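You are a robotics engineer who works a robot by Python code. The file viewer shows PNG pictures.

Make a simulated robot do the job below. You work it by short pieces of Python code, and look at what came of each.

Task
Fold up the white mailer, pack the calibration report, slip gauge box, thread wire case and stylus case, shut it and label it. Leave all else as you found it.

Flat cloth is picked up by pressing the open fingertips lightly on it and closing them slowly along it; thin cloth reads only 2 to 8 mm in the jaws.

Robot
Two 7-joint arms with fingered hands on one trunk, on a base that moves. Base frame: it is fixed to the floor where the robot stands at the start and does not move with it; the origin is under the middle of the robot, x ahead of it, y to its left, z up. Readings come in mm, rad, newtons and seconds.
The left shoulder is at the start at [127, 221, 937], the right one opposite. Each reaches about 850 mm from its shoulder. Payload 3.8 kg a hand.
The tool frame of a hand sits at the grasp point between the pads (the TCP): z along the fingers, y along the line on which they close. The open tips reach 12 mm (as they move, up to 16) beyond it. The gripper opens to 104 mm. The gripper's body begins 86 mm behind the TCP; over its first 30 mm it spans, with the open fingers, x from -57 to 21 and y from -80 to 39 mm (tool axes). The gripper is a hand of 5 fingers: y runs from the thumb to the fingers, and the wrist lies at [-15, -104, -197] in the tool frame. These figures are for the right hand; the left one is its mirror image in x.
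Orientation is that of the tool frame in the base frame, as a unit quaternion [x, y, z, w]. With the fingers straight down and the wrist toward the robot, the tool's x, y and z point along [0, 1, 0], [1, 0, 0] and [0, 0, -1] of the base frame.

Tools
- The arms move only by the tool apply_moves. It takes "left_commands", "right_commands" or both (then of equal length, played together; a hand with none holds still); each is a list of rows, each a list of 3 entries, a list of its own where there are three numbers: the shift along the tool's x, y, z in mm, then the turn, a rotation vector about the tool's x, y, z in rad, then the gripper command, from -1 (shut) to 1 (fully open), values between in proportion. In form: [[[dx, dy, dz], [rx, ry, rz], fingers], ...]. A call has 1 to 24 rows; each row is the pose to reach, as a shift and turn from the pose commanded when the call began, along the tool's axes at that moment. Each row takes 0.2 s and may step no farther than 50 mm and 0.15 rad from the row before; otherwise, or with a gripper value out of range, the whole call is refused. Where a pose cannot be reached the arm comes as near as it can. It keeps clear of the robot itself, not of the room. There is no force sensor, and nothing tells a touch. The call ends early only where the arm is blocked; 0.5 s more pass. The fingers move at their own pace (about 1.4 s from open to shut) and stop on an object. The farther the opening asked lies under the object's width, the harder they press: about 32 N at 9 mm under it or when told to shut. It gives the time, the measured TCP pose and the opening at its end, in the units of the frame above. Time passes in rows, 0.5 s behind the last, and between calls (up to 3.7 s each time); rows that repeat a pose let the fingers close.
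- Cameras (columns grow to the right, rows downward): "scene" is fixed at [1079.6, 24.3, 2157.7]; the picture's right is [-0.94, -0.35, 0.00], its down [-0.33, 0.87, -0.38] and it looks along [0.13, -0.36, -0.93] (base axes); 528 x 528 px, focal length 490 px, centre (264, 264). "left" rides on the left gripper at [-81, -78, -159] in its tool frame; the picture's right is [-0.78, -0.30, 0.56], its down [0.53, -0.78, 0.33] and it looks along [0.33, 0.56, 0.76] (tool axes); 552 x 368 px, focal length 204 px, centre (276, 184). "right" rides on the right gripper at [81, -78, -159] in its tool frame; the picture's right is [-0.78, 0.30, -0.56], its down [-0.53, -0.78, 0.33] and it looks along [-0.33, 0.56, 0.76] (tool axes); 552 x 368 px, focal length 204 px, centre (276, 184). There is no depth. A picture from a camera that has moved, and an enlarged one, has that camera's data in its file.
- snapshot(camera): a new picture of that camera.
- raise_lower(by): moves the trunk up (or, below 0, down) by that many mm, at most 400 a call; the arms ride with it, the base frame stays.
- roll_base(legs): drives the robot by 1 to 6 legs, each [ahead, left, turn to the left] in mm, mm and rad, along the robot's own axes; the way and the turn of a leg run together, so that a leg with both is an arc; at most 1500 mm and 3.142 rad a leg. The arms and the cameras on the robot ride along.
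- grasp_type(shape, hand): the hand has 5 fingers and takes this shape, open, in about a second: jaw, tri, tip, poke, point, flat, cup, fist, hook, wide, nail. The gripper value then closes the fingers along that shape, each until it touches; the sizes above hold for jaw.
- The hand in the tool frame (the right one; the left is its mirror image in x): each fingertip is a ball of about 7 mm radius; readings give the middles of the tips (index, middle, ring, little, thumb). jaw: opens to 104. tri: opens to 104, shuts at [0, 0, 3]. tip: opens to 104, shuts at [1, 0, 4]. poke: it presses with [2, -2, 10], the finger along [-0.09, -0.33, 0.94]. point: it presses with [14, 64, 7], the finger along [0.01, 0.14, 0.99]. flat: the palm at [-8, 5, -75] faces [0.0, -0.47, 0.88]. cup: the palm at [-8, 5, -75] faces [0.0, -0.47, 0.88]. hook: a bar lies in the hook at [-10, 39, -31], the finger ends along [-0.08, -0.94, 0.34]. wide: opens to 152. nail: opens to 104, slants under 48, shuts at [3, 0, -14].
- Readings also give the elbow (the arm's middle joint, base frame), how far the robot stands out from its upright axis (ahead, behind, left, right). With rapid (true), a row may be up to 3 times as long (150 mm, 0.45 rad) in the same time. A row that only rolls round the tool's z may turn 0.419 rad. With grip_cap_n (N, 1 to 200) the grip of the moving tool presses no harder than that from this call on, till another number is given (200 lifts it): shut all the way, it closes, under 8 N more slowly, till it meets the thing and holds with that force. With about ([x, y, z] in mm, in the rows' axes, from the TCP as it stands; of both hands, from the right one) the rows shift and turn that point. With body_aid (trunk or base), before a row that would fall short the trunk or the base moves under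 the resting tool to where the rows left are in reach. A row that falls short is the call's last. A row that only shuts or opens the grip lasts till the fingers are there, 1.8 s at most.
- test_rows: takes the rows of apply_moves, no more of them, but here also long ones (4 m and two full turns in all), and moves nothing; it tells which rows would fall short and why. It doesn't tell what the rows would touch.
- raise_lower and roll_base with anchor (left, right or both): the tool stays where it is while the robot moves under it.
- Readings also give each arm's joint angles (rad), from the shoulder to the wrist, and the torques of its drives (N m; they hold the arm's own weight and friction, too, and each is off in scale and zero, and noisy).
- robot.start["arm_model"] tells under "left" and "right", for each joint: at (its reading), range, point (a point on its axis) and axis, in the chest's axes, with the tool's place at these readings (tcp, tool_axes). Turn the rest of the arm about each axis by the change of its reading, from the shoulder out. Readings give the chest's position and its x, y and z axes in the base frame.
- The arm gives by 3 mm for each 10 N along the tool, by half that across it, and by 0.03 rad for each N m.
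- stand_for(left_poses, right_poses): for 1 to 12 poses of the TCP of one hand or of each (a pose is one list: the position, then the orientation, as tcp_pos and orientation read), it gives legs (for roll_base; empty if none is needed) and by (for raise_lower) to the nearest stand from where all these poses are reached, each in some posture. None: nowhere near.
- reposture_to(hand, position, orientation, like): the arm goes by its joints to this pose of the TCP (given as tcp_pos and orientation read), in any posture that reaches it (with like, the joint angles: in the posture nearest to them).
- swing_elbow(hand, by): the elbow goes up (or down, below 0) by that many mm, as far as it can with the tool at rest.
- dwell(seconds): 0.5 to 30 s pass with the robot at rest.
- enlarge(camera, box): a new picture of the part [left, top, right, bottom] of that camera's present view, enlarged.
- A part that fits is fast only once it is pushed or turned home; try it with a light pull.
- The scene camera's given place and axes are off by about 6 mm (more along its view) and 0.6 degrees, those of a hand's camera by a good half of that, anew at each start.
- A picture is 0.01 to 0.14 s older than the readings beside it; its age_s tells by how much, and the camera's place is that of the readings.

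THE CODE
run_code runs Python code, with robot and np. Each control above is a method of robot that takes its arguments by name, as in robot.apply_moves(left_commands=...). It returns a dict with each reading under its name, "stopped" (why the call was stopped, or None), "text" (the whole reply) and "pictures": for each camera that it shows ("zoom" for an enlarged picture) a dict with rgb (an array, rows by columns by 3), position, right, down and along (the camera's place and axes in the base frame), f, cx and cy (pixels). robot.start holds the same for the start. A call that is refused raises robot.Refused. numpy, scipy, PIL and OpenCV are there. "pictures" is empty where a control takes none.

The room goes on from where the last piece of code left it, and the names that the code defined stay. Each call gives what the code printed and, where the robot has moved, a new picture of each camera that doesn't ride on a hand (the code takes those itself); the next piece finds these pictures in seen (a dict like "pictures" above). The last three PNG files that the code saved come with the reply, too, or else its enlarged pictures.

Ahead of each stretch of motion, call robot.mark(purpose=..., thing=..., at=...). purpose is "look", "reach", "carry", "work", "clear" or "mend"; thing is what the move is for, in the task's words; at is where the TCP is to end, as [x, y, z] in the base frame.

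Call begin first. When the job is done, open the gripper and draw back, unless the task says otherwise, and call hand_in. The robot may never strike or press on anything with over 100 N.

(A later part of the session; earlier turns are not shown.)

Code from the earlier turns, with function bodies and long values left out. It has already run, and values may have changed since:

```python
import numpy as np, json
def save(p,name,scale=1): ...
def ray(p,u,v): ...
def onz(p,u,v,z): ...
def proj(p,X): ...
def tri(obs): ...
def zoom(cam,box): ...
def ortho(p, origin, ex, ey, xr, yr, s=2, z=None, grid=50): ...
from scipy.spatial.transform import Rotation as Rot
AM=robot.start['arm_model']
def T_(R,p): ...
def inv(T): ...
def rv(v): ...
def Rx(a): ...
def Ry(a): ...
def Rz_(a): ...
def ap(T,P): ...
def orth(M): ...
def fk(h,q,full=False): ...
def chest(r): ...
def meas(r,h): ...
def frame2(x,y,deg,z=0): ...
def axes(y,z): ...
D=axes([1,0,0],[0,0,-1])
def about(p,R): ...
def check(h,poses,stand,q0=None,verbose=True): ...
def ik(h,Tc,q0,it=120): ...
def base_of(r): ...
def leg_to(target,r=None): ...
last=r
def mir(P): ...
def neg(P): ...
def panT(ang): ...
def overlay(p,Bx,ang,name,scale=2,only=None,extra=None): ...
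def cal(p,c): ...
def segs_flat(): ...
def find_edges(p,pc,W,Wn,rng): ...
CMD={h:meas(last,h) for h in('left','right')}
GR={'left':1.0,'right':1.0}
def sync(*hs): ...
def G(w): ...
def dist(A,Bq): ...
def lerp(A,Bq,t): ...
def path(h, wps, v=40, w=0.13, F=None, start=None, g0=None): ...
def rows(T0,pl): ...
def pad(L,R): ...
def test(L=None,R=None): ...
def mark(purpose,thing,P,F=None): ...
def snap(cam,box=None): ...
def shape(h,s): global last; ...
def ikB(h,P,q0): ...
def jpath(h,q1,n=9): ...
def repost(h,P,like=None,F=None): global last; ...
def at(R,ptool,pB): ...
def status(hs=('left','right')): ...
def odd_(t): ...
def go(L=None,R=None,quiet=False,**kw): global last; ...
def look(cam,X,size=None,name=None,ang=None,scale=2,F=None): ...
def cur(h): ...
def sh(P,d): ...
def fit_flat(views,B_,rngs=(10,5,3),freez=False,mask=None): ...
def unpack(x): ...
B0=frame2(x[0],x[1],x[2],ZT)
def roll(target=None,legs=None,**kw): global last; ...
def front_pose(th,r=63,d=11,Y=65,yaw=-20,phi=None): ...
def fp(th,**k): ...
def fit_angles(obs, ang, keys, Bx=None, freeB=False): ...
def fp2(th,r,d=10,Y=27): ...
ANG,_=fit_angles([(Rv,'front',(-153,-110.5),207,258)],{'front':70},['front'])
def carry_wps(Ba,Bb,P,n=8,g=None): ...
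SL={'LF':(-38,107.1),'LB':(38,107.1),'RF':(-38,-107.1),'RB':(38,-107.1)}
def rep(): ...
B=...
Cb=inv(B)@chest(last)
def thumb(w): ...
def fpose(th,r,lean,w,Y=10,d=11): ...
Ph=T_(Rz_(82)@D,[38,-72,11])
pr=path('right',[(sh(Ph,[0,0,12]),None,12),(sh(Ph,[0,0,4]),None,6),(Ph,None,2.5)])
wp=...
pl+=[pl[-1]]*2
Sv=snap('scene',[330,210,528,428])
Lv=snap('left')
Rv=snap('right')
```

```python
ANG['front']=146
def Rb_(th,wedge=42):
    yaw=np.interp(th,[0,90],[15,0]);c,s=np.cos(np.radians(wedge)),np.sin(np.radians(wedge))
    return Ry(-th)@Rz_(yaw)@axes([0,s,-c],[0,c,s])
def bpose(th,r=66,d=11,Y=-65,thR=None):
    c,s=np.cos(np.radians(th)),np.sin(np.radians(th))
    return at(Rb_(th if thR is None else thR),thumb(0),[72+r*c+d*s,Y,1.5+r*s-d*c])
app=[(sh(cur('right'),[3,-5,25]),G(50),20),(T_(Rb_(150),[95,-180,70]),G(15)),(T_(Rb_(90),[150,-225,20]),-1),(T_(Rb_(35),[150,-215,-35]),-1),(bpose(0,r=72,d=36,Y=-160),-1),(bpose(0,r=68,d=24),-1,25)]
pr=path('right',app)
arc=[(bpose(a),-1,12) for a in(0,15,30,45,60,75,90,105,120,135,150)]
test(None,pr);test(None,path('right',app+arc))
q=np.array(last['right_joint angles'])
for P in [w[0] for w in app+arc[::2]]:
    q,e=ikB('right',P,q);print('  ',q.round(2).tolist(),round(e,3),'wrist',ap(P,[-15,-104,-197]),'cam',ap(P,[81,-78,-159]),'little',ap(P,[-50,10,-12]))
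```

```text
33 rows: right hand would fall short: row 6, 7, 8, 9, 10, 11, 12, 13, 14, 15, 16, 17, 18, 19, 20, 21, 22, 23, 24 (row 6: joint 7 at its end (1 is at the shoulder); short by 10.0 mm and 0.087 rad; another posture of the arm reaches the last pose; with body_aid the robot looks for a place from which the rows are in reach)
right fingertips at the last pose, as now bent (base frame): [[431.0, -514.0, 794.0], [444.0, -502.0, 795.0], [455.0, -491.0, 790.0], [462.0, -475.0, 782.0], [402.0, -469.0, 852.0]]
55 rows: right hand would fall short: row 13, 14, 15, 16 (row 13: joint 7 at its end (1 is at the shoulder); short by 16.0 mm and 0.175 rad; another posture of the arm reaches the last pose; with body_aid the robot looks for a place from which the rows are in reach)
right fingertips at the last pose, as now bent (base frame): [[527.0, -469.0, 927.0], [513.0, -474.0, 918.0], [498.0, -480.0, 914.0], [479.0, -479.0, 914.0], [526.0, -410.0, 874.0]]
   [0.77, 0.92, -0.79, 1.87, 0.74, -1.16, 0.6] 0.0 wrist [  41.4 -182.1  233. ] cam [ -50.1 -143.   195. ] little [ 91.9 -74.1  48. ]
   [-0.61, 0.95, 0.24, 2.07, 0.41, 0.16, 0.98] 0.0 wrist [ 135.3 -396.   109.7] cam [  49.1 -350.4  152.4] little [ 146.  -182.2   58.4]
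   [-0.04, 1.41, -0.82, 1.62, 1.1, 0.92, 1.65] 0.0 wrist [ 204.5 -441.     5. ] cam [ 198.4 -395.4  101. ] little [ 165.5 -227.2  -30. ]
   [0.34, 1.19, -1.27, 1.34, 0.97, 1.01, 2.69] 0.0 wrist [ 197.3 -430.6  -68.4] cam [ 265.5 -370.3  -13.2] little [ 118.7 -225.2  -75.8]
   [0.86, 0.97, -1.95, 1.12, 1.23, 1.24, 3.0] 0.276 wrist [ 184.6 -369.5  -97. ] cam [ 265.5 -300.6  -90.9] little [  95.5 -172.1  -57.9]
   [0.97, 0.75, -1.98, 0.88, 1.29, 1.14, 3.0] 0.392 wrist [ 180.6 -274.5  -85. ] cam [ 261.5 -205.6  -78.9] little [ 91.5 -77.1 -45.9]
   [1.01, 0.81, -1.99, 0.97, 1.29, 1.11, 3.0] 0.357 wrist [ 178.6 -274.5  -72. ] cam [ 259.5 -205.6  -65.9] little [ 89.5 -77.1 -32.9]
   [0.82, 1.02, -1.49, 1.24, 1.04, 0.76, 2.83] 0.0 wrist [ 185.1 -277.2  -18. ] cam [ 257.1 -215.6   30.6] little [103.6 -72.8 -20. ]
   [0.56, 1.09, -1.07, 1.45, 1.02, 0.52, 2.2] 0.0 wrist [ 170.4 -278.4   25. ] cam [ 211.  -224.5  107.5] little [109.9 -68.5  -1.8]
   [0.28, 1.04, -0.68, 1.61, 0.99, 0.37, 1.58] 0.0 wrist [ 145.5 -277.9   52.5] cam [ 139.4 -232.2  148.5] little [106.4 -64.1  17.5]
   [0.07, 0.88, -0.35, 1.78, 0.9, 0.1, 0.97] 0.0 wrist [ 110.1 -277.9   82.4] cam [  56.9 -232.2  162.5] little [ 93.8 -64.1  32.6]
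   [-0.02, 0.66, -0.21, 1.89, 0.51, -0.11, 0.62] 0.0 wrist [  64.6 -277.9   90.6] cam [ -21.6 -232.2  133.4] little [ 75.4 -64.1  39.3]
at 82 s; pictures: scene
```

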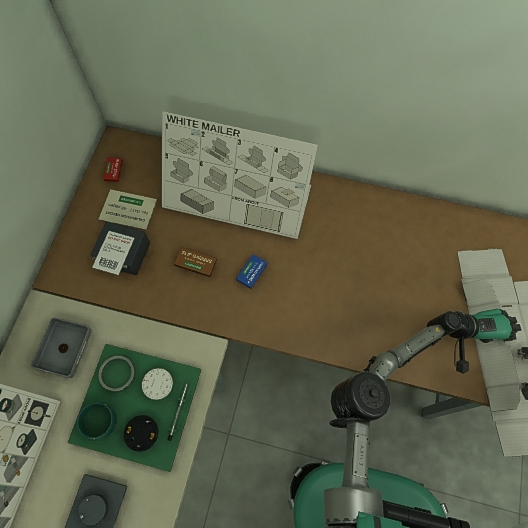

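```python
HS=axes([1,0,0],[0,1,0])
def Rb_(th):
    if th<=90: return Rz_(np.interp(th,[0,90],[32,42]))@Rx(np.interp(th,[0,45,90],[22,15,0]))@HS
    return Ry(-(th-90))@Rz_(42)@HS
TIPS=np.array([[6,6,4,7.7],[-11,6,4,7.7],[-27,8,0,7.7],[0,-8,3,9.3]])
def bpose(th,r=66,gap=0,Y=-65):
    c,s=np.cos(np.radians(th)),np.sin(np.radians(th));R=Rb_(th);n=np.array([-s,0,c])
    hgt=(TIPS[:,:3]@R.T)@n+TIPS[:,3];k=np.argmax(hgt);d=1.5+gap+hgt[k]
    return T_(R,[72+r*c+d*s,Y,1.5+r*s-d*c])
app=[(sh(cur('right'),[3,-5,25]),G(50),20),(T_(Rb_(150),[95,-180,70]),G(15)),(T_(Rb_(90),[150,-215,25]),-1),(T_(Rb_(30),[150,-205,-30]),-1),(bpose(0,r=72,gap=18,Y=-160),-1),(bpose(0,r=68,gap=10),-1,25)]
arc=[(bpose(a),-1,12) for a in(0,15,30,45,60,75,90,105,120,135,148)]
test(None,path('right',app));test(None,path('right',app+arc))
q=np.array(last['right_joint angles'])
for P in [w[0] for w in app+arc[::2]]:
    q,e=ikB('right',P,q);print('  ',q.round(2).tolist(),round(e,3),'wrist',ap(P,[-15,-104,-197]),'cam',ap(P,[81,-78,-159]),'thumbbase',ap(P,[0,-58,-70]),'little',ap(P,[-50,10,-12]))
```

```text
25 rows: right hand would fall short: row 8, 9, 10, 11, 12, 13, 14, 15, 16, 17, 18, 19, 20, 21, 22, 23, 24 (row 8: joint 7 at its end (1 is at the shoulder); short by 7.0 mm and 0.052 rad; another posture of the arm reaches the last pose; with body_aid the robot looks for a place from which the rows are in reach)
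right fingertips at the last pose, as now bent (base frame): [[395.0, -518.0, 833.0], [401.0, -521.0, 817.0], [402.0, -524.0, 801.0], [397.0, -522.0, 782.0], [440.0, -453.0, 827.0]]
42 rows: every row is in reach
right fingertips at the last pose, as now bent (base frame): [[523.0, -467.0, 928.0], [510.0, -473.0, 919.0], [495.0, -478.0, 914.0], [476.0, -477.0, 913.0], [524.0, -408.0, 876.0]]
   [0.77, 0.92, -0.79, 1.87, 0.74, -1.16, 0.6] 0.0 wrist [  41.4 -182.1  233. ] cam [ -50.1 -143.   195. ] thumbbase [  32.9 -134.4  106. ] little [ 91.9 -74.1  48. ]
   [-0.61, 0.95, 0.24, 2.07, 0.41, 0.16, 0.98] 0.0 wrist [ 135.3 -396.   109.7] cam [  49.1 -350.4  152.4] thumbbase [  96.9 -270.8   73.2] little [ 146.  -182.2   58.4]
   [-0.03, 1.4, -0.8, 1.63, 1.1, 0.89, 1.65] 0.0 wrist [ 204.5 -431.    10. ] cam [ 198.4 -385.4  106. ] thumbbase [ 153.7 -305.8   25. ] little [ 165.5 -217.2  -25. ]
   [-0.02, 0.9, -0.62, 1.23, 0.81, 1.05, 1.86] 0.0 wrist [ 171.3 -414.9 -103. ] cam [ 188.1 -393.6   -0. ] thumbbase [ 141.3 -293.1  -50.9] little [ 156.2 -196.4  -81.3]
   [0.11, 0.73, -0.61, 1.09, 0.76, 1.04, 1.88] 0.0 wrist [ 149.6 -365.2 -120.5] cam [ 172.1 -352.1  -17.2] thumbbase [ 129.2 -245.8  -59. ] little [ 148.5 -148.3  -83.6]
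   [0.4, 0.55, -0.68, 0.82, 0.66, 0.97, 1.94] 0.0 wrist [ 145.6 -270.2 -112.5] cam [ 168.1 -257.1   -9.2] thumbbase [ 125.2 -150.8  -51. ] little [144.5 -53.3 -75.6]
   [0.38, 0.59, -0.67, 0.9, 0.7, 0.93, 1.91] 0.0 wrist [ 143.6 -270.2 -102.5] cam [ 166.1 -257.1    0.8] thumbbase [ 123.2 -150.8  -41. ] little [142.5 -53.3 -65.6]
   [0.34, 0.77, -0.71, 1.16, 0.8, 0.78, 1.84] 0.0 wrist [ 158.3 -274.9  -52.1] cam [ 175.1 -253.6   50.9] thumbbase [ 128.3 -153.1    0.1] little [143.2 -56.4 -30.4]
   [0.3, 0.93, -0.71, 1.4, 0.89, 0.6, 1.74] 0.0 wrist [ 159.  -279.4    0.6] cam [ 166.4 -247.   101.8] thumbbase [ 118.4 -155.1   37.5] little [130.4 -61.2  -1.7]
   [0.27, 1.05, -0.66, 1.62, 0.99, 0.37, 1.57] 0.0 wrist [ 145.3 -281.    52.5] cam [ 139.2 -235.4  148.5] thumbbase [  94.5 -155.8   67.5] little [106.2 -67.2  17.5]
   [0.06, 0.89, -0.34, 1.79, 0.9, 0.1, 0.97] 0.0 wrist [ 110.  -281.    82.3] cam [  56.7 -235.4  162.4] thumbbase [  58.5 -155.8   69.9] little [ 93.6 -67.2  32.5]
   [-0.03, 0.67, -0.2, 1.89, 0.54, -0.1, 0.64] 0.0 wrist [  67.6 -281.    90.7] cam [ -17.1 -235.4  136.4] thumbbase [  27.9 -155.8   55.5] little [ 76.6 -67.2  39. ]
at 82 s; pictures: scene
```

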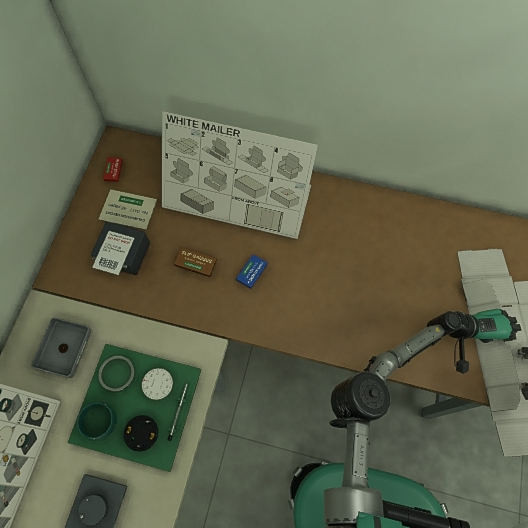

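```python
Pup=T_(Ry(0)@Rx(12)@Rz_(90)@D,[55,-110,75]);Pb=T_(Rb_(75),[160,-225,30])
q0,_=ikB('right',Pup,last['right_joint angles'])
def ik_near(h,P,q0,F=None):
    Tc=inv(chest(last))@(B if F is None else F)@P;q=np.array(q0,float);rg=np.array(AM[h]['range'])
    for k in range(200):
        T,Pt,A=fk(h,q,True);e=np.r_[(Tc[:3,3]-T[:3,3])/300,Rot.from_matrix(Tc[:3,:3]@T[:3,:3].T).as_rotvec()]
        if np.linalg.norm(e)<1e-4:break
        J=np.vstack([np.cross(A,T[:3,3]-Pt).T/300,A.T]);dq=J.T@np.linalg.solve(J@J.T+1e-3*np.eye(6),e)
        q=np.clip(q+dq*min(1,0.15/np.abs(dq).max()),rg[:,0],rg[:,1])
    return q,np.linalg.norm(e)
qa,_=ik_near('right',Pup,last['right_joint angles']);qb,e=ik_near('right',Pb,[0.3,1.2,-0.9,1.55,1.0,0.9,1.7]);print(qa.round(2).tolist(),qb.round(2).tolist(),e)
C_=inv(B)@chest(last)
for t in np.linspace(0,1,9):
    T=C_@fk('right',qa+(qb-qa)*t);print(T[:3,3],'little',ap(T,[-50,10,-12]),'thumbbase',ap(T,[0,-58,-70]),'cam',ap(T,[81,-78,-159]))
```

```text
[1.24, 1.33, -1.4, 2.09, 0.79, -0.69, 0.78] [0.07, 1.4, -0.94, 1.59, 1.15, 1.01, 1.68] 8.784724203683007e-07
[  55. -110.   75.] little [ 105.  -102.7   88.8] thumbbase [  55.  -181.3  131.4] cam [ -26.  -219.4  214.3]
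[  42.4 -107.5   53. ] little [  94.6 -103.2   54.7] thumbbase [  51.8 -181.3  105.2] cam [  -9.4 -219.6  203.6]
[  37.3 -108.5   37.6] little [  88.6 -107.4   27.4] thumbbase [  53.1 -185.3   83.5] cam [  13.7 -224.8  192. ]
[  40.6 -113.3   27.7] little [  88.4 -115.2    6.3] thumbbase [  59.9 -193.4   65.9] cam [  42.2 -236.   178.9]
[  52.7 -122.6   22. ] little [  94.6 -126.9   -9.1] thumbbase [  72.4 -206.3   51.7] cam [  74.7 -254.3  163.8]
[  72.6 -137.7   19.6] little [ 107.3 -143.   -19.3] thumbbase [  90.  -224.4   40.4] cam [ 109.3 -280.1  147.2]
[  98.7 -159.4   20.1] little [ 125.5 -164.3  -24.6] thumbbase [ 111.7 -248.6   31.8] cam [ 144.1 -313.7  129.7]
[ 128.7 -188.4   23.4] little [ 147.9 -191.3  -25.2] thumbbase [ 135.9 -279.    26.2] cam [ 177.4 -354.6  112.5]
[ 160. -225.   30.] little [ 172.5 -224.3  -20.9] thumbbase [ 160.9 -315.7   23.9] cam [ 207.6 -401.6   96.8]
at 82 s; pictures: none, as the robot has not moved
```

```python
def jcheck(h,Pa,Pb,likea,likeb,n=7):
    qa,ea=ik_near(h,Pa,likea);qb,e=ik_near(h,Pb,likeb);print(qa.round(2).tolist(),qb.round(2).tolist(),round(ea,3),round(e,3));C_=inv(B)@chest(last);s=1 if h=='right' else -1
    for t in np.linspace(0,1,n):
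        T=C_@fk(h,qa+(qb-qa)*t);print('  ',T[:3,3],'little',ap(T,[-50*s,10,-12]),'thumbbase',ap(T,[0,-58,-70]),'cam',ap(T,[81*s,-78,-159]))
    return qa,qb
Pup=T_(Rx(5)@Rz_(100)@D,[165,-200,95]);Pb=T_(Rb_(60),[170,-235,10])
qa,qb=jcheck('right',Pup,Pb,last['right_joint angles'],[0.5,1.2,-1.3,1.55,1.1,1.1,1.9])
pr=path('right',[(sh(cur('right'),[3,-3,20]),G(55),20),(Pup,-1)]);test(None,pr)
```

```text
[1.3, 1.65, -1.4, 1.98, 1.65, -0.66, -0.21] [0.36, 1.32, -1.32, 1.45, 1.22, 1.18, 1.72] 0.0 0.0
   [ 165. -200.   95.] little [ 212.5 -182.6  108.6] thumbbase [ 175.1 -263.   159.8] cam [  98.8 -304.4  245.5]
   [ 176.8 -163.6   68.6] little [ 228.9 -161.2   73.3] thumbbase [ 180.4 -237.1  122. ] cam [ 112.3 -271.8  217.1]
   [ 186.2 -140.7   46.8] little [ 237.3 -149.    39. ] thumbbase [ 184.2 -221.9   87.7] cam [ 131.6 -259.6  191.1]
   [ 190.9 -134.7   30.4] little [ 236.6 -147.6    8.3] thumbbase [ 185.3 -221.1   58. ] cam [ 153.2 -270.4  164.8]
   [ 189.4 -148.    19.2] little [ 226.2 -159.2  -16.4] thumbbase [ 182.7 -237.5   33.3] cam [ 175.1 -303.4  135.7]
   [ 181.9 -181.6   12.6] little [ 206.6 -186.4  -33.4] thumbbase [ 176.4 -272.4   13.3] cam [ 196.1 -354.2  101.6]
   [ 170. -235.   10.] little [ 179.8 -231.2  -41.3] thumbbase [ 167.8 -325.1   -2.2] cam [ 215.7 -417.    62.2]
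6 rows: every row is in reach
right fingertips at the last pose, as now bent (base frame): [[363.0, -402.0, 945.0], [349.0, -411.0, 945.0], [337.0, -421.0, 949.0], [325.0, -429.0, 962.0], [313.0, -340.0, 939.0]]
at 82 s; pictures: scene
```

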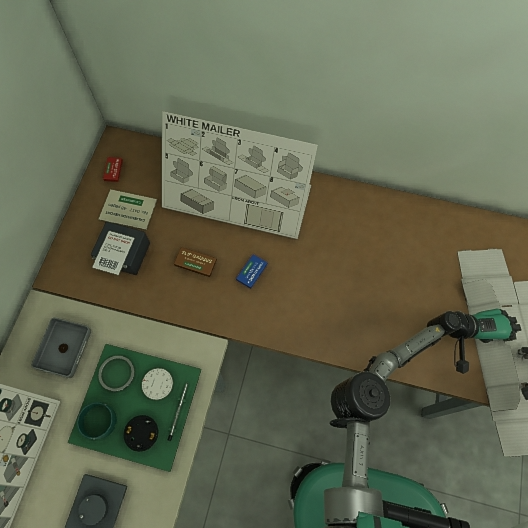

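```python
Pup=T_(Rx(5)@Rz_(95)@D,[150,-200,115]);Pb=T_(Rb_(70),[170,-235,80])
qa,qb=jcheck('right',Pup,Pb,last['right_joint angles'],[0.5,1.3,-1.3,1.55,1.1,1.1,1.9])
mark('reach','white mailer',bpose(0))
go(None,path('right',[(sh(cur('right'),[3,-3,20]),G(55),20),(Pup,-1)]))
qa,qb=jcheck('right',Pup,Pb,last['right_joint angles'],qb)
```

```text
[1.33, 1.67, -1.37, 2.07, 1.51, -0.7, 0.03] [0.42, 1.57, -1.31, 1.73, 1.27, 1.07, 1.68] 0.0 0.0
   [ 150. -200.  115.] little [ 198.9 -186.8  128.2] thumbbase [ 155.  -263.7  179.7] cam [  76.1 -298.3  266. ]
   [ 151.9 -172.1   95.2] little [ 204.1 -171.    98. ] thumbbase [ 155.5 -245.4  148.9] cam [  90.2 -277.9  246.6]
   [ 155.8 -155.6   81.5] little [ 206.7 -163.1   71.3] thumbbase [ 157.5 -236.3  123.3] cam [ 110.7 -273.8  229.6]
   [ 160.7 -152.8   73.7] little [ 205.9 -164.1   49.8] thumbbase [ 160.5 -238.8  103.2] cam [ 135.6 -287.2  212.3]
   [ 165.1 -164.9   71.3] little [ 201.4 -175.2   35.1] thumbbase [ 163.8 -254.2   88.2] cam [ 162.7 -317.2  192.7]
   [ 168.2 -192.5   73.7] little [ 193.2 -197.9   28. ] thumbbase [ 166.9 -283.3   78. ] cam [ 190.2 -360.7  169.4]
   [ 170. -235.   80.] little [ 181.6 -233.3   28.9] thumbbase [ 169.9 -325.5   71.9] cam [ 217.1 -413.5  142. ]
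right tcpB [ 149.7 -201.9  118.9] lag [-0.3 -1.9  3.9] rot [ 3.8 -1.8  0.4] w 0.0 q [1.28, 1.7, -1.32, 2.1, 1.5, -0.7, 0.05] elb [ 179.7 -649.4  350.9]
   tipsB [[143.3, -197.2, 115.6], [161.0, -197.2, 115.7], [176.0, -195.3, 119.3], [191.8, -191.3, 131.9], [150.1, -208.2, 116.0]] 
   tipsT [[6.0, 4.9, 3.7], [-11.6, 3.3, 3.6], [0.2, -6.6, 2.3]] tau [6.26, 3.61, 9.0, 0.27, 0.01, 0.74, 0.04]
[1.27, 1.69, -1.32, 2.09, 1.5, -0.69, 0.04] [0.41, 1.58, -1.32, 1.74, 1.27, 1.07, 1.67] 0.0 0.0
   [ 150. -200.  115.] little [ 198.9 -186.8  128.2] thumbbase [ 155.1 -263.7  179.7] cam [  76.1 -298.3  266. ]
   [ 151.  -172.1   95.3] little [ 203.3 -170.8   98. ] thumbbase [ 155.1 -245.4  149. ] cam [  90.1 -278.1  246.8]
   [ 154.5 -155.7   81.6] little [ 205.3 -162.8   71.2] thumbbase [ 156.8 -236.3  123.4] cam [ 110.6 -274.1  229.8]
   [ 159.2 -152.9   73.8] little [ 204.4 -163.9   49.7] thumbbase [ 159.7 -238.9  103.2] cam [ 135.6 -287.5  212.5]
   [ 163.9 -165.    71.4] little [ 200.2 -175.1   35. ] thumbbase [ 163.1 -254.4   88.3] cam [ 162.7 -317.3  192.8]
   [ 167.6 -192.6   73.7] little [ 192.4 -197.9   27.9] thumbbase [ 166.6 -283.4   78. ] cam [ 190.3 -360.7  169.4]
   [ 170. -235.   80.] little [ 181.6 -233.3   28.9] thumbbase [ 169.9 -325.5   71.9] cam [ 217.1 -413.5  142. ]
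at 84 s; pictures: scene
```

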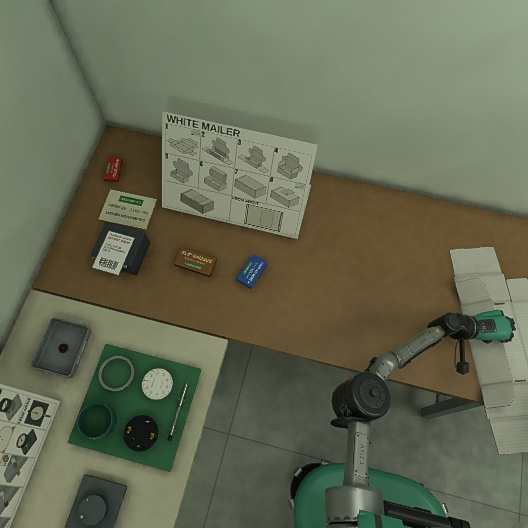

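```python
repost('right',Pb,like=qb)
Sv=snap('scene',[400,230,528,470]);Lv=snap('left');Rv=snap('right')
overlay(Lv,B,ANG,'b.png');overlay(Rv,B,ANG,'c.png');overlay(Sv,B,ANG,'a.png');status(['left'])
```

```text
Traceback (most recent call last):
  File "code54", line 2, in <module>
    repost('right',Pb,like=qb)
    ~~~~~~^^^^^^^^^^^^^^^^^^^^
  File "code18", line 5, in repost
    last=robot.reposture_to(hand=h,position=W[:3,3].tolist(),orientation=Rot.from_matrix(W[:3,:3]).as_quat().tolist(),**k)
Refused: it found no way there; nothing moved
at 84 s; pictures: scene
```

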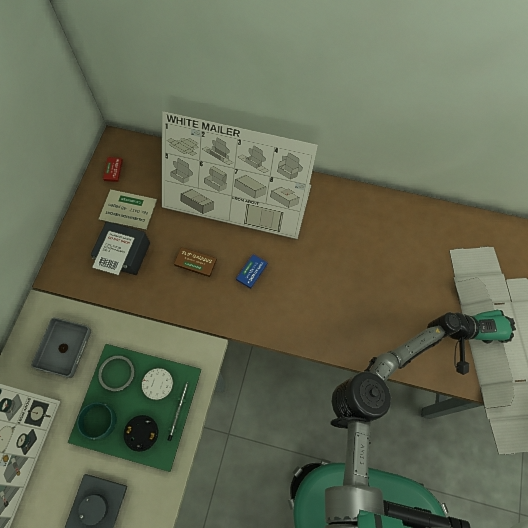

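```python
def jrows(h,qa,qb,n):
    C_=chest(last);out=[];E=CMD[h]@inv(C_@fk(h,qa))
    return [(C_@fk(h,qa+(qb-qa)*t),GR[h]) for t in np.linspace(0,1,n+1)[1:]]
Pb=T_(Rb_(70),[165,-230,70])
qa,qb=jcheck('right',Pup,Pb,last['right_joint angles'],[0.7,1.5,-1.5,1.7,1.4,1.1,1.6])
j1=jrows('right',qa,qb,14);print(max(dist(a[0],b[0])[1] for a,b in zip(j1,j1[1:])))
app2=[(T_(Rb_(30),[150,-205,-30]),-1),(bpose(0,r=72,gap=18,Y=-160),-1),(bpose(0,r=68,gap=10),-1,25)]
j2=path('right',app2,start=j1[-1][0]);print(len(j1),len(j2))
test(None,j1);test(None,j1+j2)
Sv=snap('scene',[400,230,528,470]);Lv=snap('left');Rv=snap('right')
overlay(Lv,B,ANG,'b.png');overlay(Rv,B,ANG,'c.png');overlay(Sv,B,ANG,'a.png');status(['left'])
```

```text
[1.27, 1.69, -1.32, 2.09, 1.5, -0.69, 0.04] [0.65, 1.54, -1.56, 1.72, 1.28, 1.07, 1.65] 0.0 0.0
   [ 150. -200.  115.] little [ 198.9 -186.8  128.2] thumbbase [ 155.1 -263.7  179.7] cam [  76.1 -298.3  266. ]
   [ 149.9 -170.9   94. ] little [ 202.2 -169.5   96.5] thumbbase [ 154.3 -244.2  147.6] cam [  89.8 -277.2  245.7]
   [ 152.7 -153.6   78.8] little [ 203.5 -160.7   68.1] thumbbase [ 155.4 -234.4  120.5] cam [ 109.9 -272.4  227.1]
   [ 156.8 -150.1   69.3] little [ 201.9 -161.    45. ] thumbbase [ 157.6 -236.2   98.6] cam [ 134.2 -285.   207.9]
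   [ 160.9 -161.7   65. ] little [ 197.1 -171.7   28.5] thumbbase [ 160.3 -251.    81.9] cam [ 160.4 -314.1  186.3]
   [ 163.7 -188.5   65.5] little [ 188.5 -193.8   19.7] thumbbase [ 162.8 -279.3   69.8] cam [ 186.8 -356.7  161. ]
   [ 165. -230.   70.] little [ 176.6 -228.3   18.9] thumbbase [ 164.9 -320.5   61.9] cam [ 212.1 -408.5  132. ]
0.1465924455499901
14 8
14 rows: every row is in reach
right fingertips at the last pose, as now bent (base frame): [[325.0, -350.0, 927.0], [327.0, -351.0, 910.0], [325.0, -350.0, 894.0], [314.0, -349.0, 876.0], [327.0, -342.0, 921.0]]
22 rows: every row is in reach
right fingertips at the last pose, as now bent (base frame): [[415.0, -488.0, 833.0], [420.0, -492.0, 817.0], [422.0, -493.0, 801.0], [416.0, -494.0, 781.0], [420.0, -482.0, 827.0]]
left tcpB [-18.9   9.4  39.1] lag [ 0.1 -0.6  5.1] rot [  6.5 -10.    1.5] w 0.4 q [1.48, 0.19, -1.89, 0.94, -0.04, 0.46, 1.47] elb [-463.6 -141.4  278.8]
   tipsB [[-18.6, 2.9, 37.0], [-13.8, 22.3, 39.2], [-11.4, 36.2, 46.4], [-23.9, 52.0, 51.8], [-13.8, 11.4, 49.7]] 
   tipsT [[-6.5, -0.8, 1.9], [12.9, 4.4, 2.6], [2.1, 9.8, -6.5]] tau [13.16, 1.38, 2.88, -2.96, -0.18, -0.57, 0.15]
at 84 s; pictures: scene, b.png, c.png, a.png
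```

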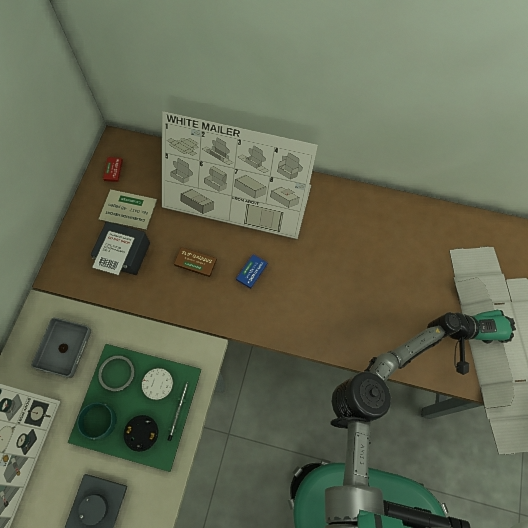

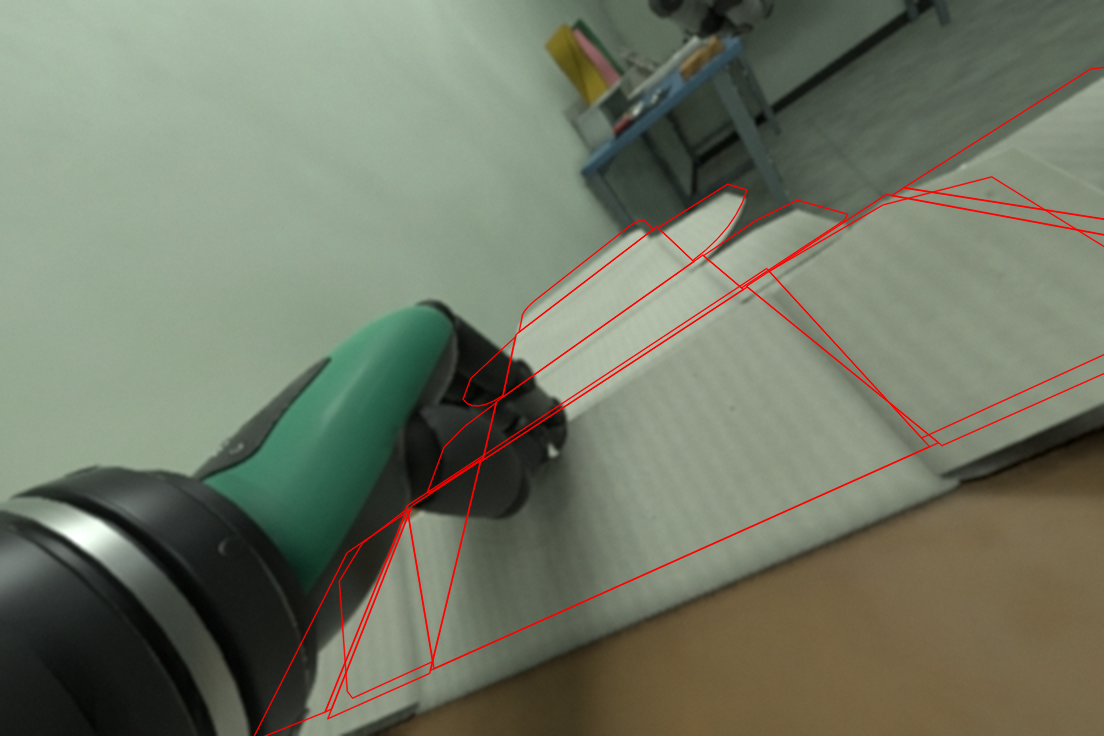

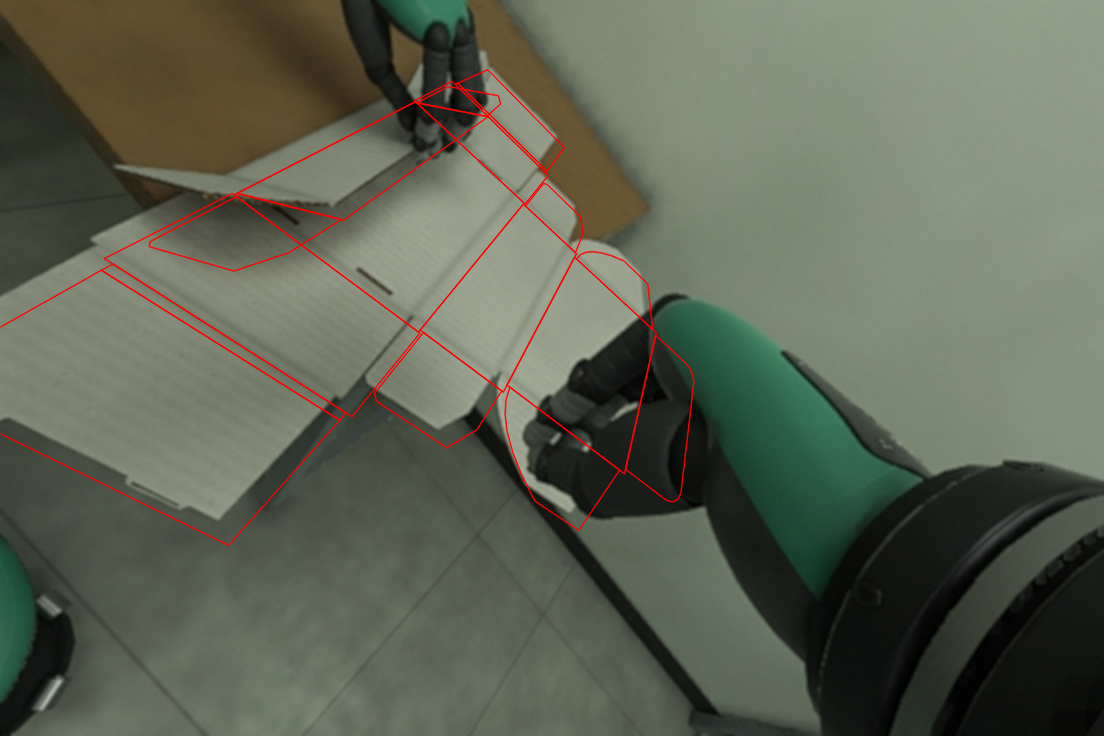

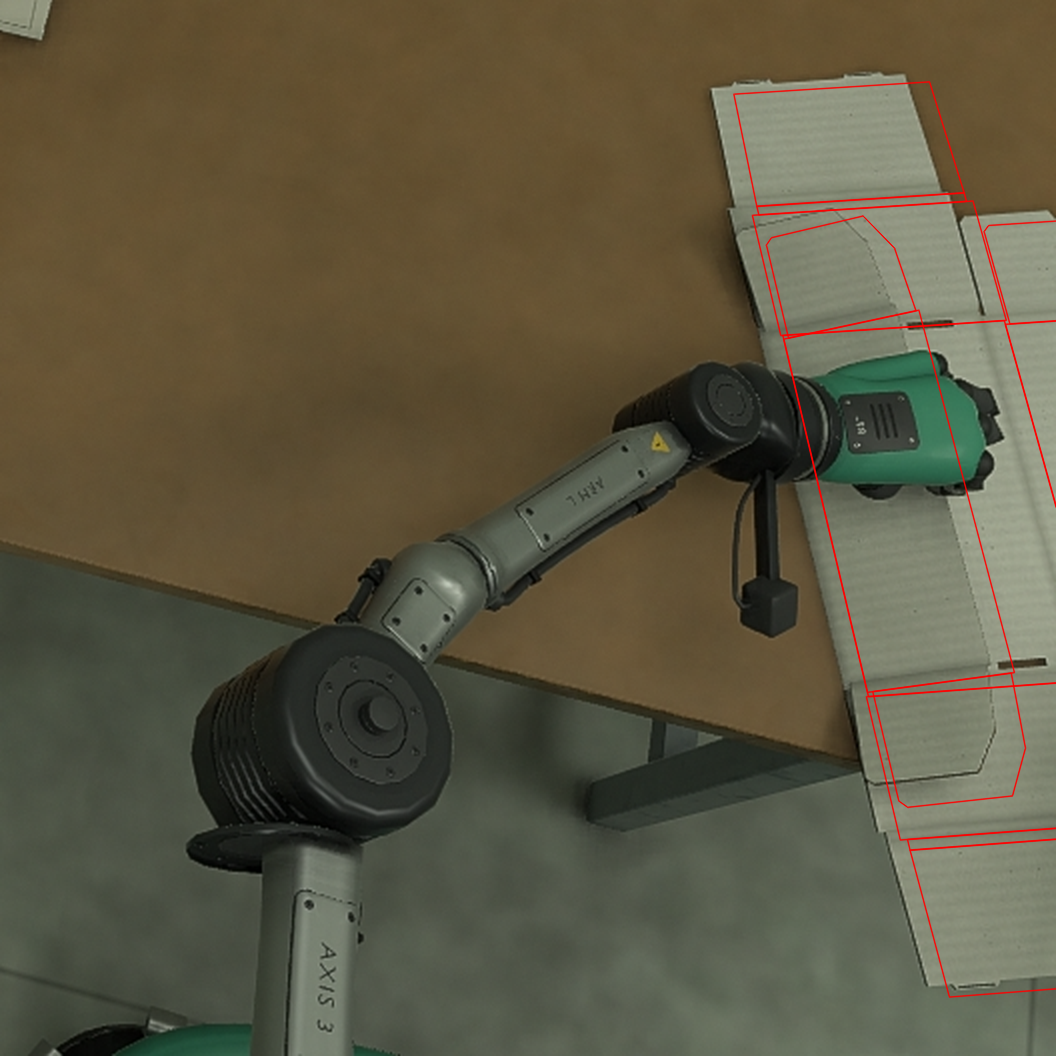

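```python
Bo=B.copy()
_,B=fit_angles([(Sv,'base',SL['LB'],930,325),(Sv,'base',SL['RB'],1021,663),(Rv,'base',SL['RB'],374,281),(Sv,'inL',(-66.5,281),711,88),(Sv,'inL',(66.5,281),905,74),(Rv,'earBR',(135.5,-177.5),438,430)],ANG,[],freeB=True)
rep();status(['left'])
app2=[(T_(Rb_(30),[158,-210,-30]),-1),(bpose(0,r=74,gap=18,Y=-160),-1),(bpose(0,r=68,gap=10),-1,25)]
j2=path('right',app2,start=j1[-1][0])
pl=path('left',[(sh(cur('left'),[0,0,-4]),None,1)])
test(pl,j1+j2)
mark('reach','white mailer',bpose(0))
go(pl,j1+j2)
Lv=snap('left');Rv=snap('right');overlay(Lv,B,ANG,'b.png');overlay(Rv,B,ANG,'c.png')
```

```text
{} [-13.4   6.5   0.3] res [0.5 0.7 0.7 0.9 0.1 0.8]
B in B0 [  -0.8 -195.8] -71.2 table corner in B [  57.6 -200.6    0. ] far [145.4  56.9   0. ] left [-240.5  -98.9    0. ]
left tcpB [-5.4  3.  39.1] lag [ 0.1 -0.6  5.1] rot [  6.5 -10.    1.5] w 0.4 q [1.48, 0.19, -1.89, 0.94, -0.04, 0.46, 1.47] elb [-450.9 -145.6  278.8]
   tipsB [[-5.2, -3.5, 37.0], [-0.3, 15.8, 39.2], [2.2, 29.7, 46.4], [-10.2, 45.6, 51.8], [-0.3, 5.0, 49.7]] 
   tipsT [[-6.5, -0.8, 1.9], [12.9, 4.4, 2.6], [2.1, 9.8, -6.5]] tau [13.16, 1.38, 2.88, -2.96, -0.18, -0.57, 0.15]
22 rows: every row is in reach
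left fingertips at the last pose, as now bent (base frame): [[589.0, -483.0, 878.0], [594.0, -501.0, 879.0], [597.0, -515.0, 886.0], [615.0, -525.0, 891.0], [588.0, -492.0, 890.0]]
right fingertips at the last pose, as now bent (base frame): [[430.0, -489.0, 833.0], [435.0, -493.0, 817.0], [437.0, -494.0, 801.0], [431.0, -495.0, 782.0], [435.0, -483.0, 827.0]]
left tcpB [-4.2  4.1 36.4] lag [1.3 0.6 6.4] rot [13.8 -9.9  1.7] w 0.1 q [1.47, 0.18, -1.89, 0.93, -0.04, 0.46, 1.46] elb [-445.4 -151.   278.7]
   tipsB [[-2.4, -2.4, 34.7], [1.3, 12.3, 34.7], [3.2, 31.9, 42.4], [-8.6, 45.8, 48.6], [0.7, 3.2, 45.1]] 
   tipsT [[-6.6, 0.8, 2.3], [8.1, 3.8, 4.4], [-0.8, 8.7, -5.0]] tau [10.56, 0.31, 1.59, -2.15, -0.21, -0.27, 0.28]
right tcpB [140.  -66.7 -24.1] lag [-0.  -1.7  0.7] rot [3.9 2.3 1.4] w 0.0 q [0.78, 0.67, -1.64, 0.84, 1.5, 1.23, 1.75] elb [ 112.5 -463.4  149.6]
   tipsB [[140.2, -66.4, -15.9], [137.8, -60.2, -30.2], [136.9, -56.8, -48.8], [141.8, -59.2, -68.0], [147.8, -64.8, -24.2]] 
   tipsT [[7.5, 0.4, 3.2], [-8.1, 1.6, 3.8], [0.9, 7.7, -2.4]] tau [10.45, 4.72, 4.64, -0.08, -0.07, 1.18, -0.04]
at 90 s; pictures: scene, b.png, c.png
```

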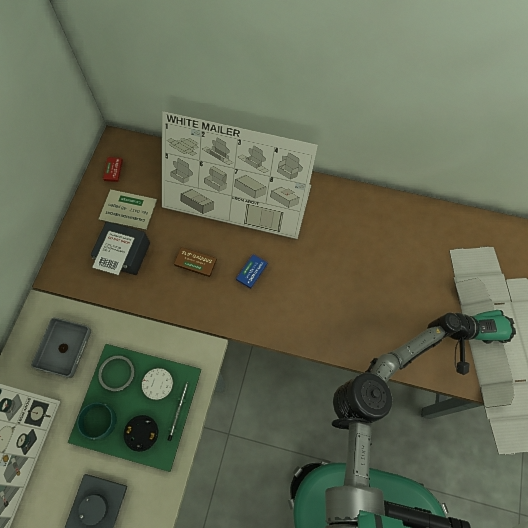

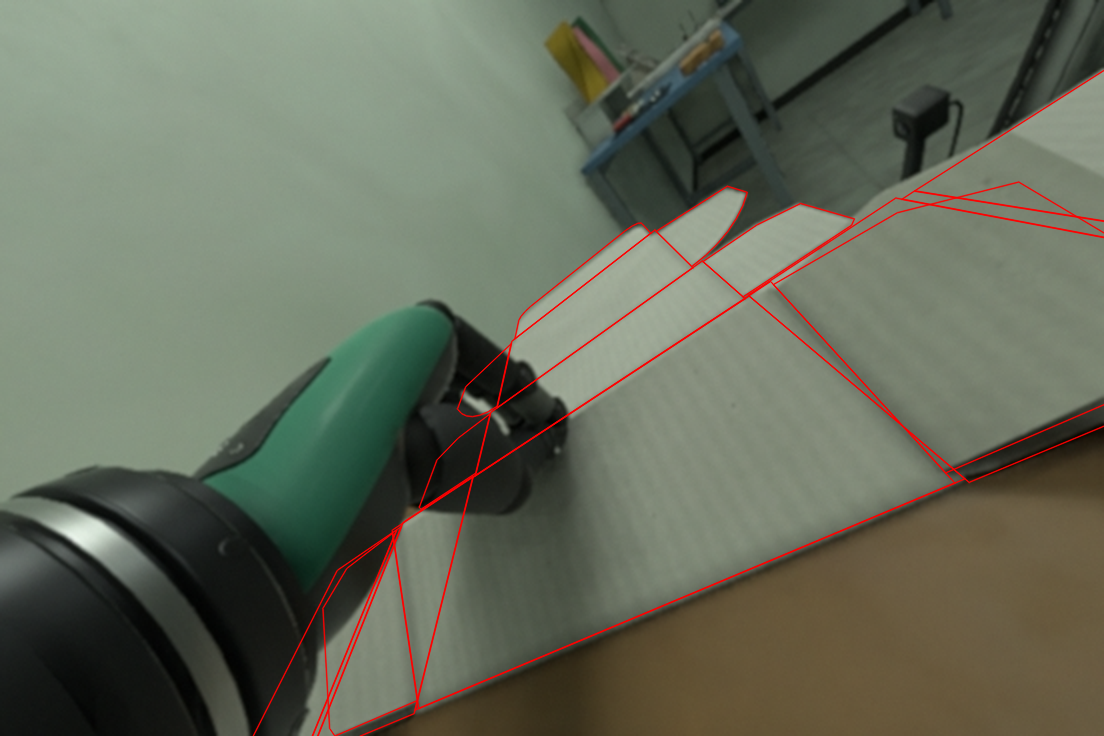

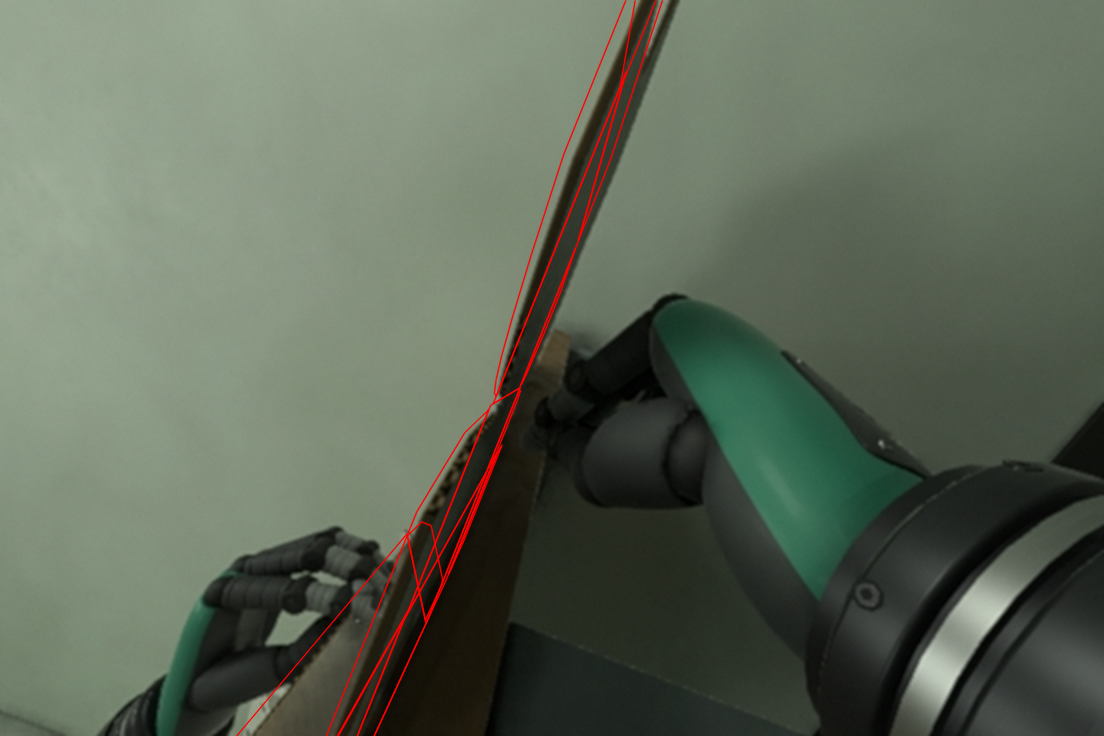

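```python
TIPS=np.array([[7.5,0.4,3.2,8],[-8.1,1.6,3.8,8],[-27,6,0,8],[0.9,7.7,-2.4,9]])
arc=[(bpose(a,r=66),-1,11) for a in(0,15,30,45,60,75,90,102)]
pr=path('right',arc);test(None,pr)
mark('work','white mailer',arc[-1][0])
go(None,pr);status(['left'])
ANG['back']=100
Sv=snap('scene',[400,230,528,470]);Lv=snap('left');Rv=snap('right')
overlay(Lv,B,ANG,'b.png');overlay(Rv,B,ANG,'c.png');overlay(Sv,B,ANG,'a.png')
```

```text
13 rows: every row is in reach
right fingertips at the last pose, as now bent (base frame): [[498.0, -457.0, 925.0], [495.0, -460.0, 910.0], [488.0, -461.0, 893.0], [473.0, -461.0, 880.0], [489.0, -463.0, 921.0]]
right tcpB [ 69.5 -65.2  70.5] lag [ 0.1 -0.2  2.1] rot [ 2.3 -4.  -1.3] w 0.0 q [1.06, 1.19, -1.68, 1.73, 1.67, 0.65, 0.97] elb [ 192.7 -533.5  265.6]
   tipsB [[66.9, -62.5, 77.1], [70.8, -61.0, 59.1], [74.9, -65.0, 44.3], [87.9, -73.5, 31.1], [75.3, -62.3, 70.5]] 
   tipsT [[7.0, 1.0, 2.8], [-11.4, 2.0, 3.8], [-1.2, 6.2, -1.6]] tau [8.41, 3.65, 7.06, 3.18, -0.62, 0.69, -0.15]
left tcpB [-6.6  4.8 34.1] lag [-1.   1.3  4.1] rot [ 8.3 -7.6  7.7] w 0.1 q [1.47, 0.18, -1.89, 0.94, -0.04, 0.45, 1.46] elb [-448.6 -149.1  280.6]
   tipsB [[-4.7, -1.8, 32.5], [-2.4, 12.4, 34.4], [0.7, 32.7, 39.9], [-10.7, 45.8, 47.8], [-1.6, 3.9, 42.8]] 
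   tipsT [[-6.6, 0.8, 2.3], [7.6, 3.7, 1.9], [-0.8, 8.7, -5.0]] tau [12.68, -1.81, 3.63, -1.3, 0.08, -0.18, 0.17]
at 95 s; pictures: scene, b.png, c.png, a.png
```

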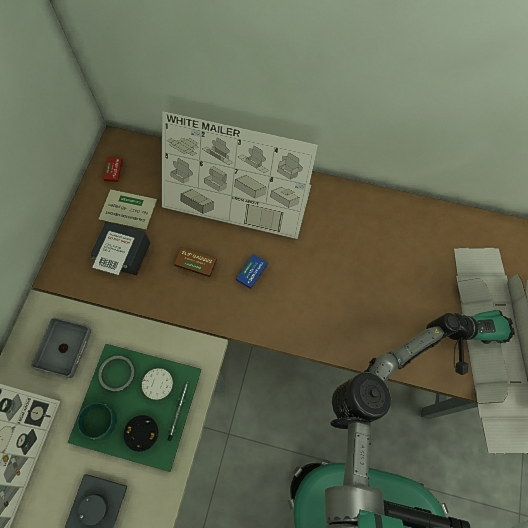

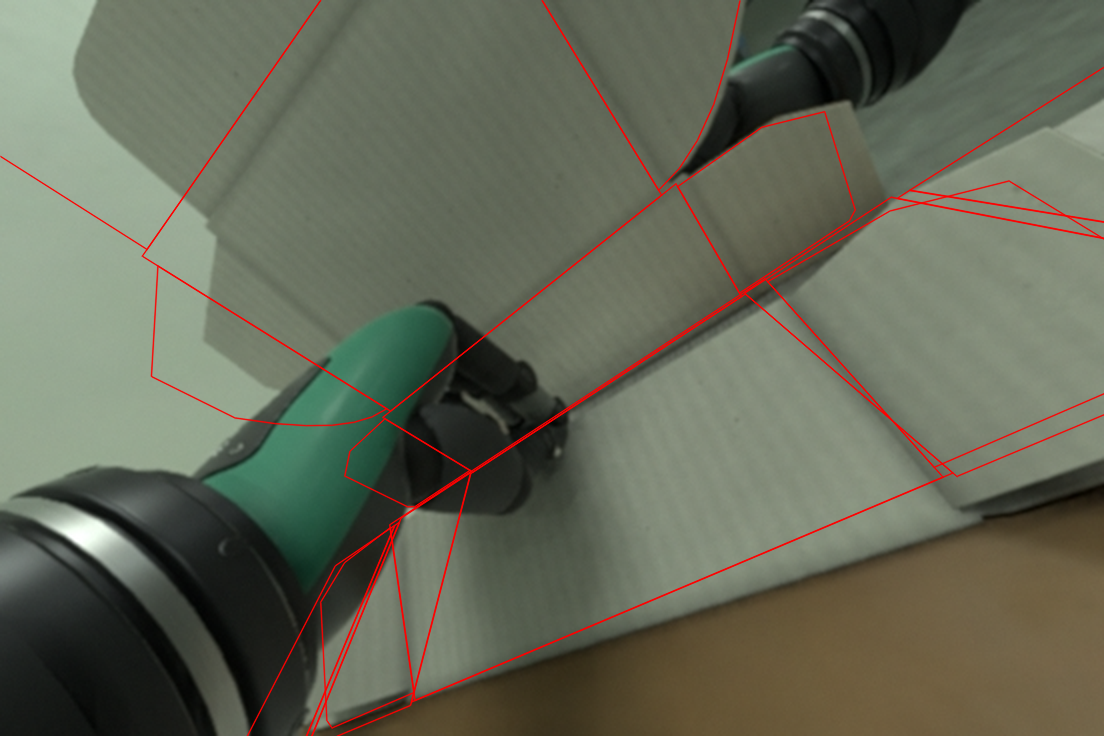

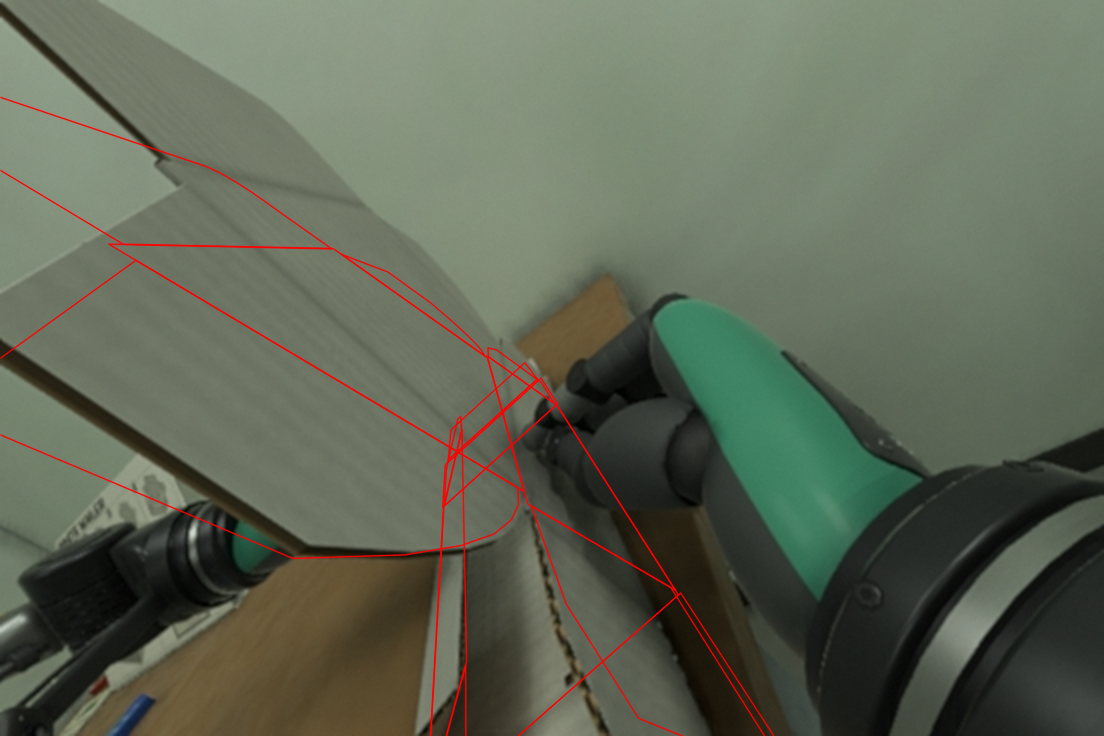

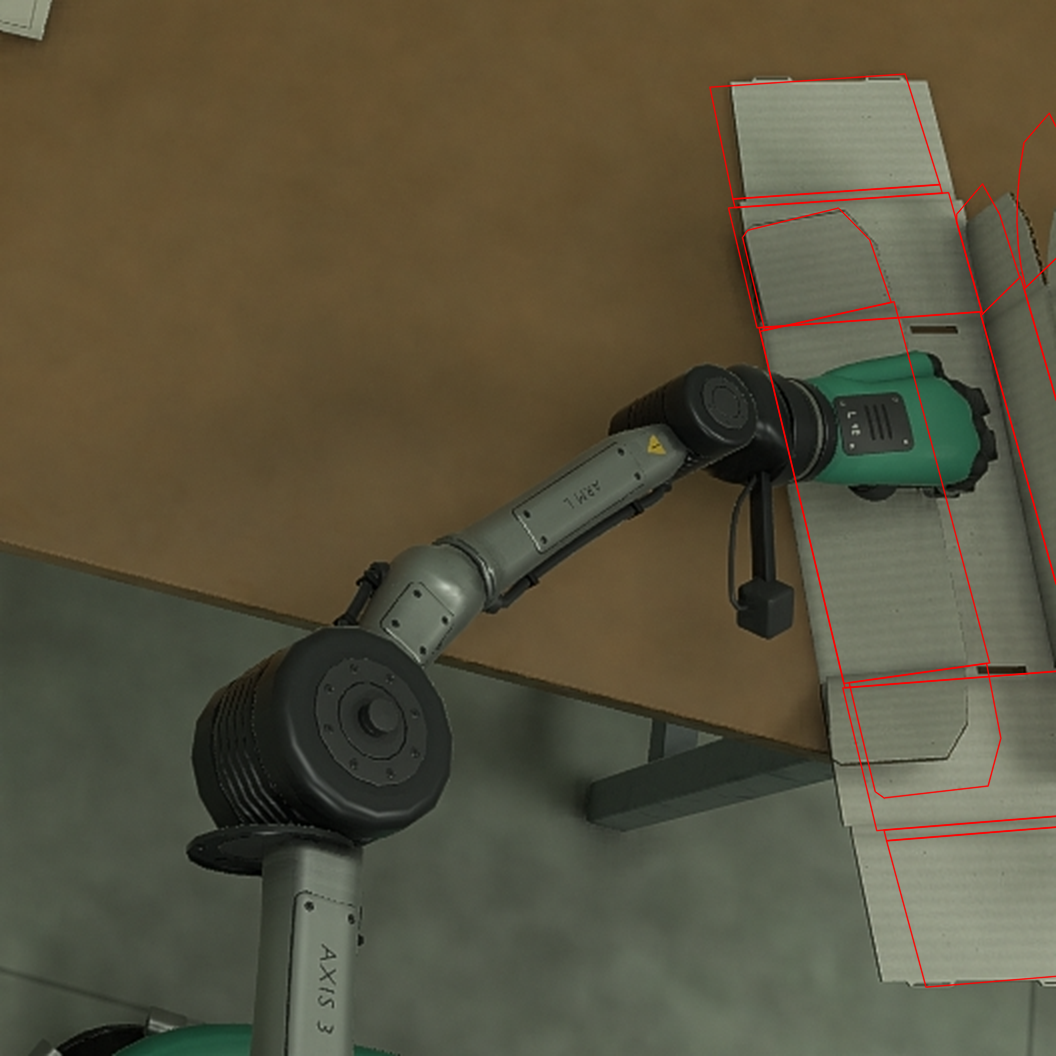

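```python
ANG,B=fit_angles([(Sv,'base',SL['LB'],934,329),(Sv,'base',SL['RB'],1002,670),(Sv,'inL',(-66.5,281),731,82),(Sv,'inL',(66.5,281),927,81),(Sv,'inR',(-66.5,-281),882,980),(Sv,'earBL',(135.5,177.5),1010,194),(Lv,'earBR',(135.5,-177.5),851,101),(Lv,'lid',(293,102.5),208,226),(Rv,'lid',(293,-102.5),160,160)],ANG,['back','lid'],freeB=True)
rep();status();overlay(Lv,B,ANG,'b.png');a=look('left',[-5,5,40],120,'a.png',ANG);c=look('scene',[-5,5,40],60,'c.png',ANG)
```

```text
{'back': np.float64(92.8), 'lid': np.float64(-5.1)} [-5.4 -0.8 -4. ] res [0.6 0.5 0.7 0.7 1.2 2.1 0.9 0.5 0.6]
B in B0 [  -3.2 -190.9] -75.2 table corner in B [  76.8 -194.9    0. ] far [146.4  68.    0. ] left [-227.7 -114.3    0. ]
left tcpB [-1.6  5.5 34.1] lag [-1.1  1.2  4.1] rot [ 8.8 -7.   7.7] w 0.1 q [1.47, 0.18, -1.89, 0.94, -0.04, 0.45, 1.46] elb [-431.7 -179.   280.6]
   tipsB [[0.8, -1.0, 32.5], [2.0, 13.3, 34.4], [3.8, 33.8, 39.9], [-8.5, 46.0, 47.8], [3.5, 4.9, 42.8]] 
   tipsT [[-6.6, 0.8, 2.3], [7.6, 3.7, 1.9], [-0.8, 8.7, -5.0]] tau [12.68, -1.81, 3.63, -1.3, 0.08, -0.18, 0.17]
right tcpB [ 79.2 -59.1  70.5] lag [ 0.1 -0.2  2.1] rot [ 2.6 -3.8 -1.3] w 0.0 q [1.06, 1.19, -1.68, 1.73, 1.67, 0.65, 0.97] elb [ 234.9 -517.6  265.6]
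   tipsB [[76.4, -56.5, 77.1], [80.3, -54.8, 59.1], [84.5, -58.5, 44.3], [98.1, -66.1, 31.1], [84.8, -55.7, 70.5]] 
   tipsT [[7.0, 1.0, 2.8], [-11.4, 2.0, 3.8], [-1.2, 6.2, -1.6]] tau [8.41, 3.65, 7.06, 3.18, -0.62, 0.69, -0.15]
at 100 s; pictures: b.png, a.png, c.png
```

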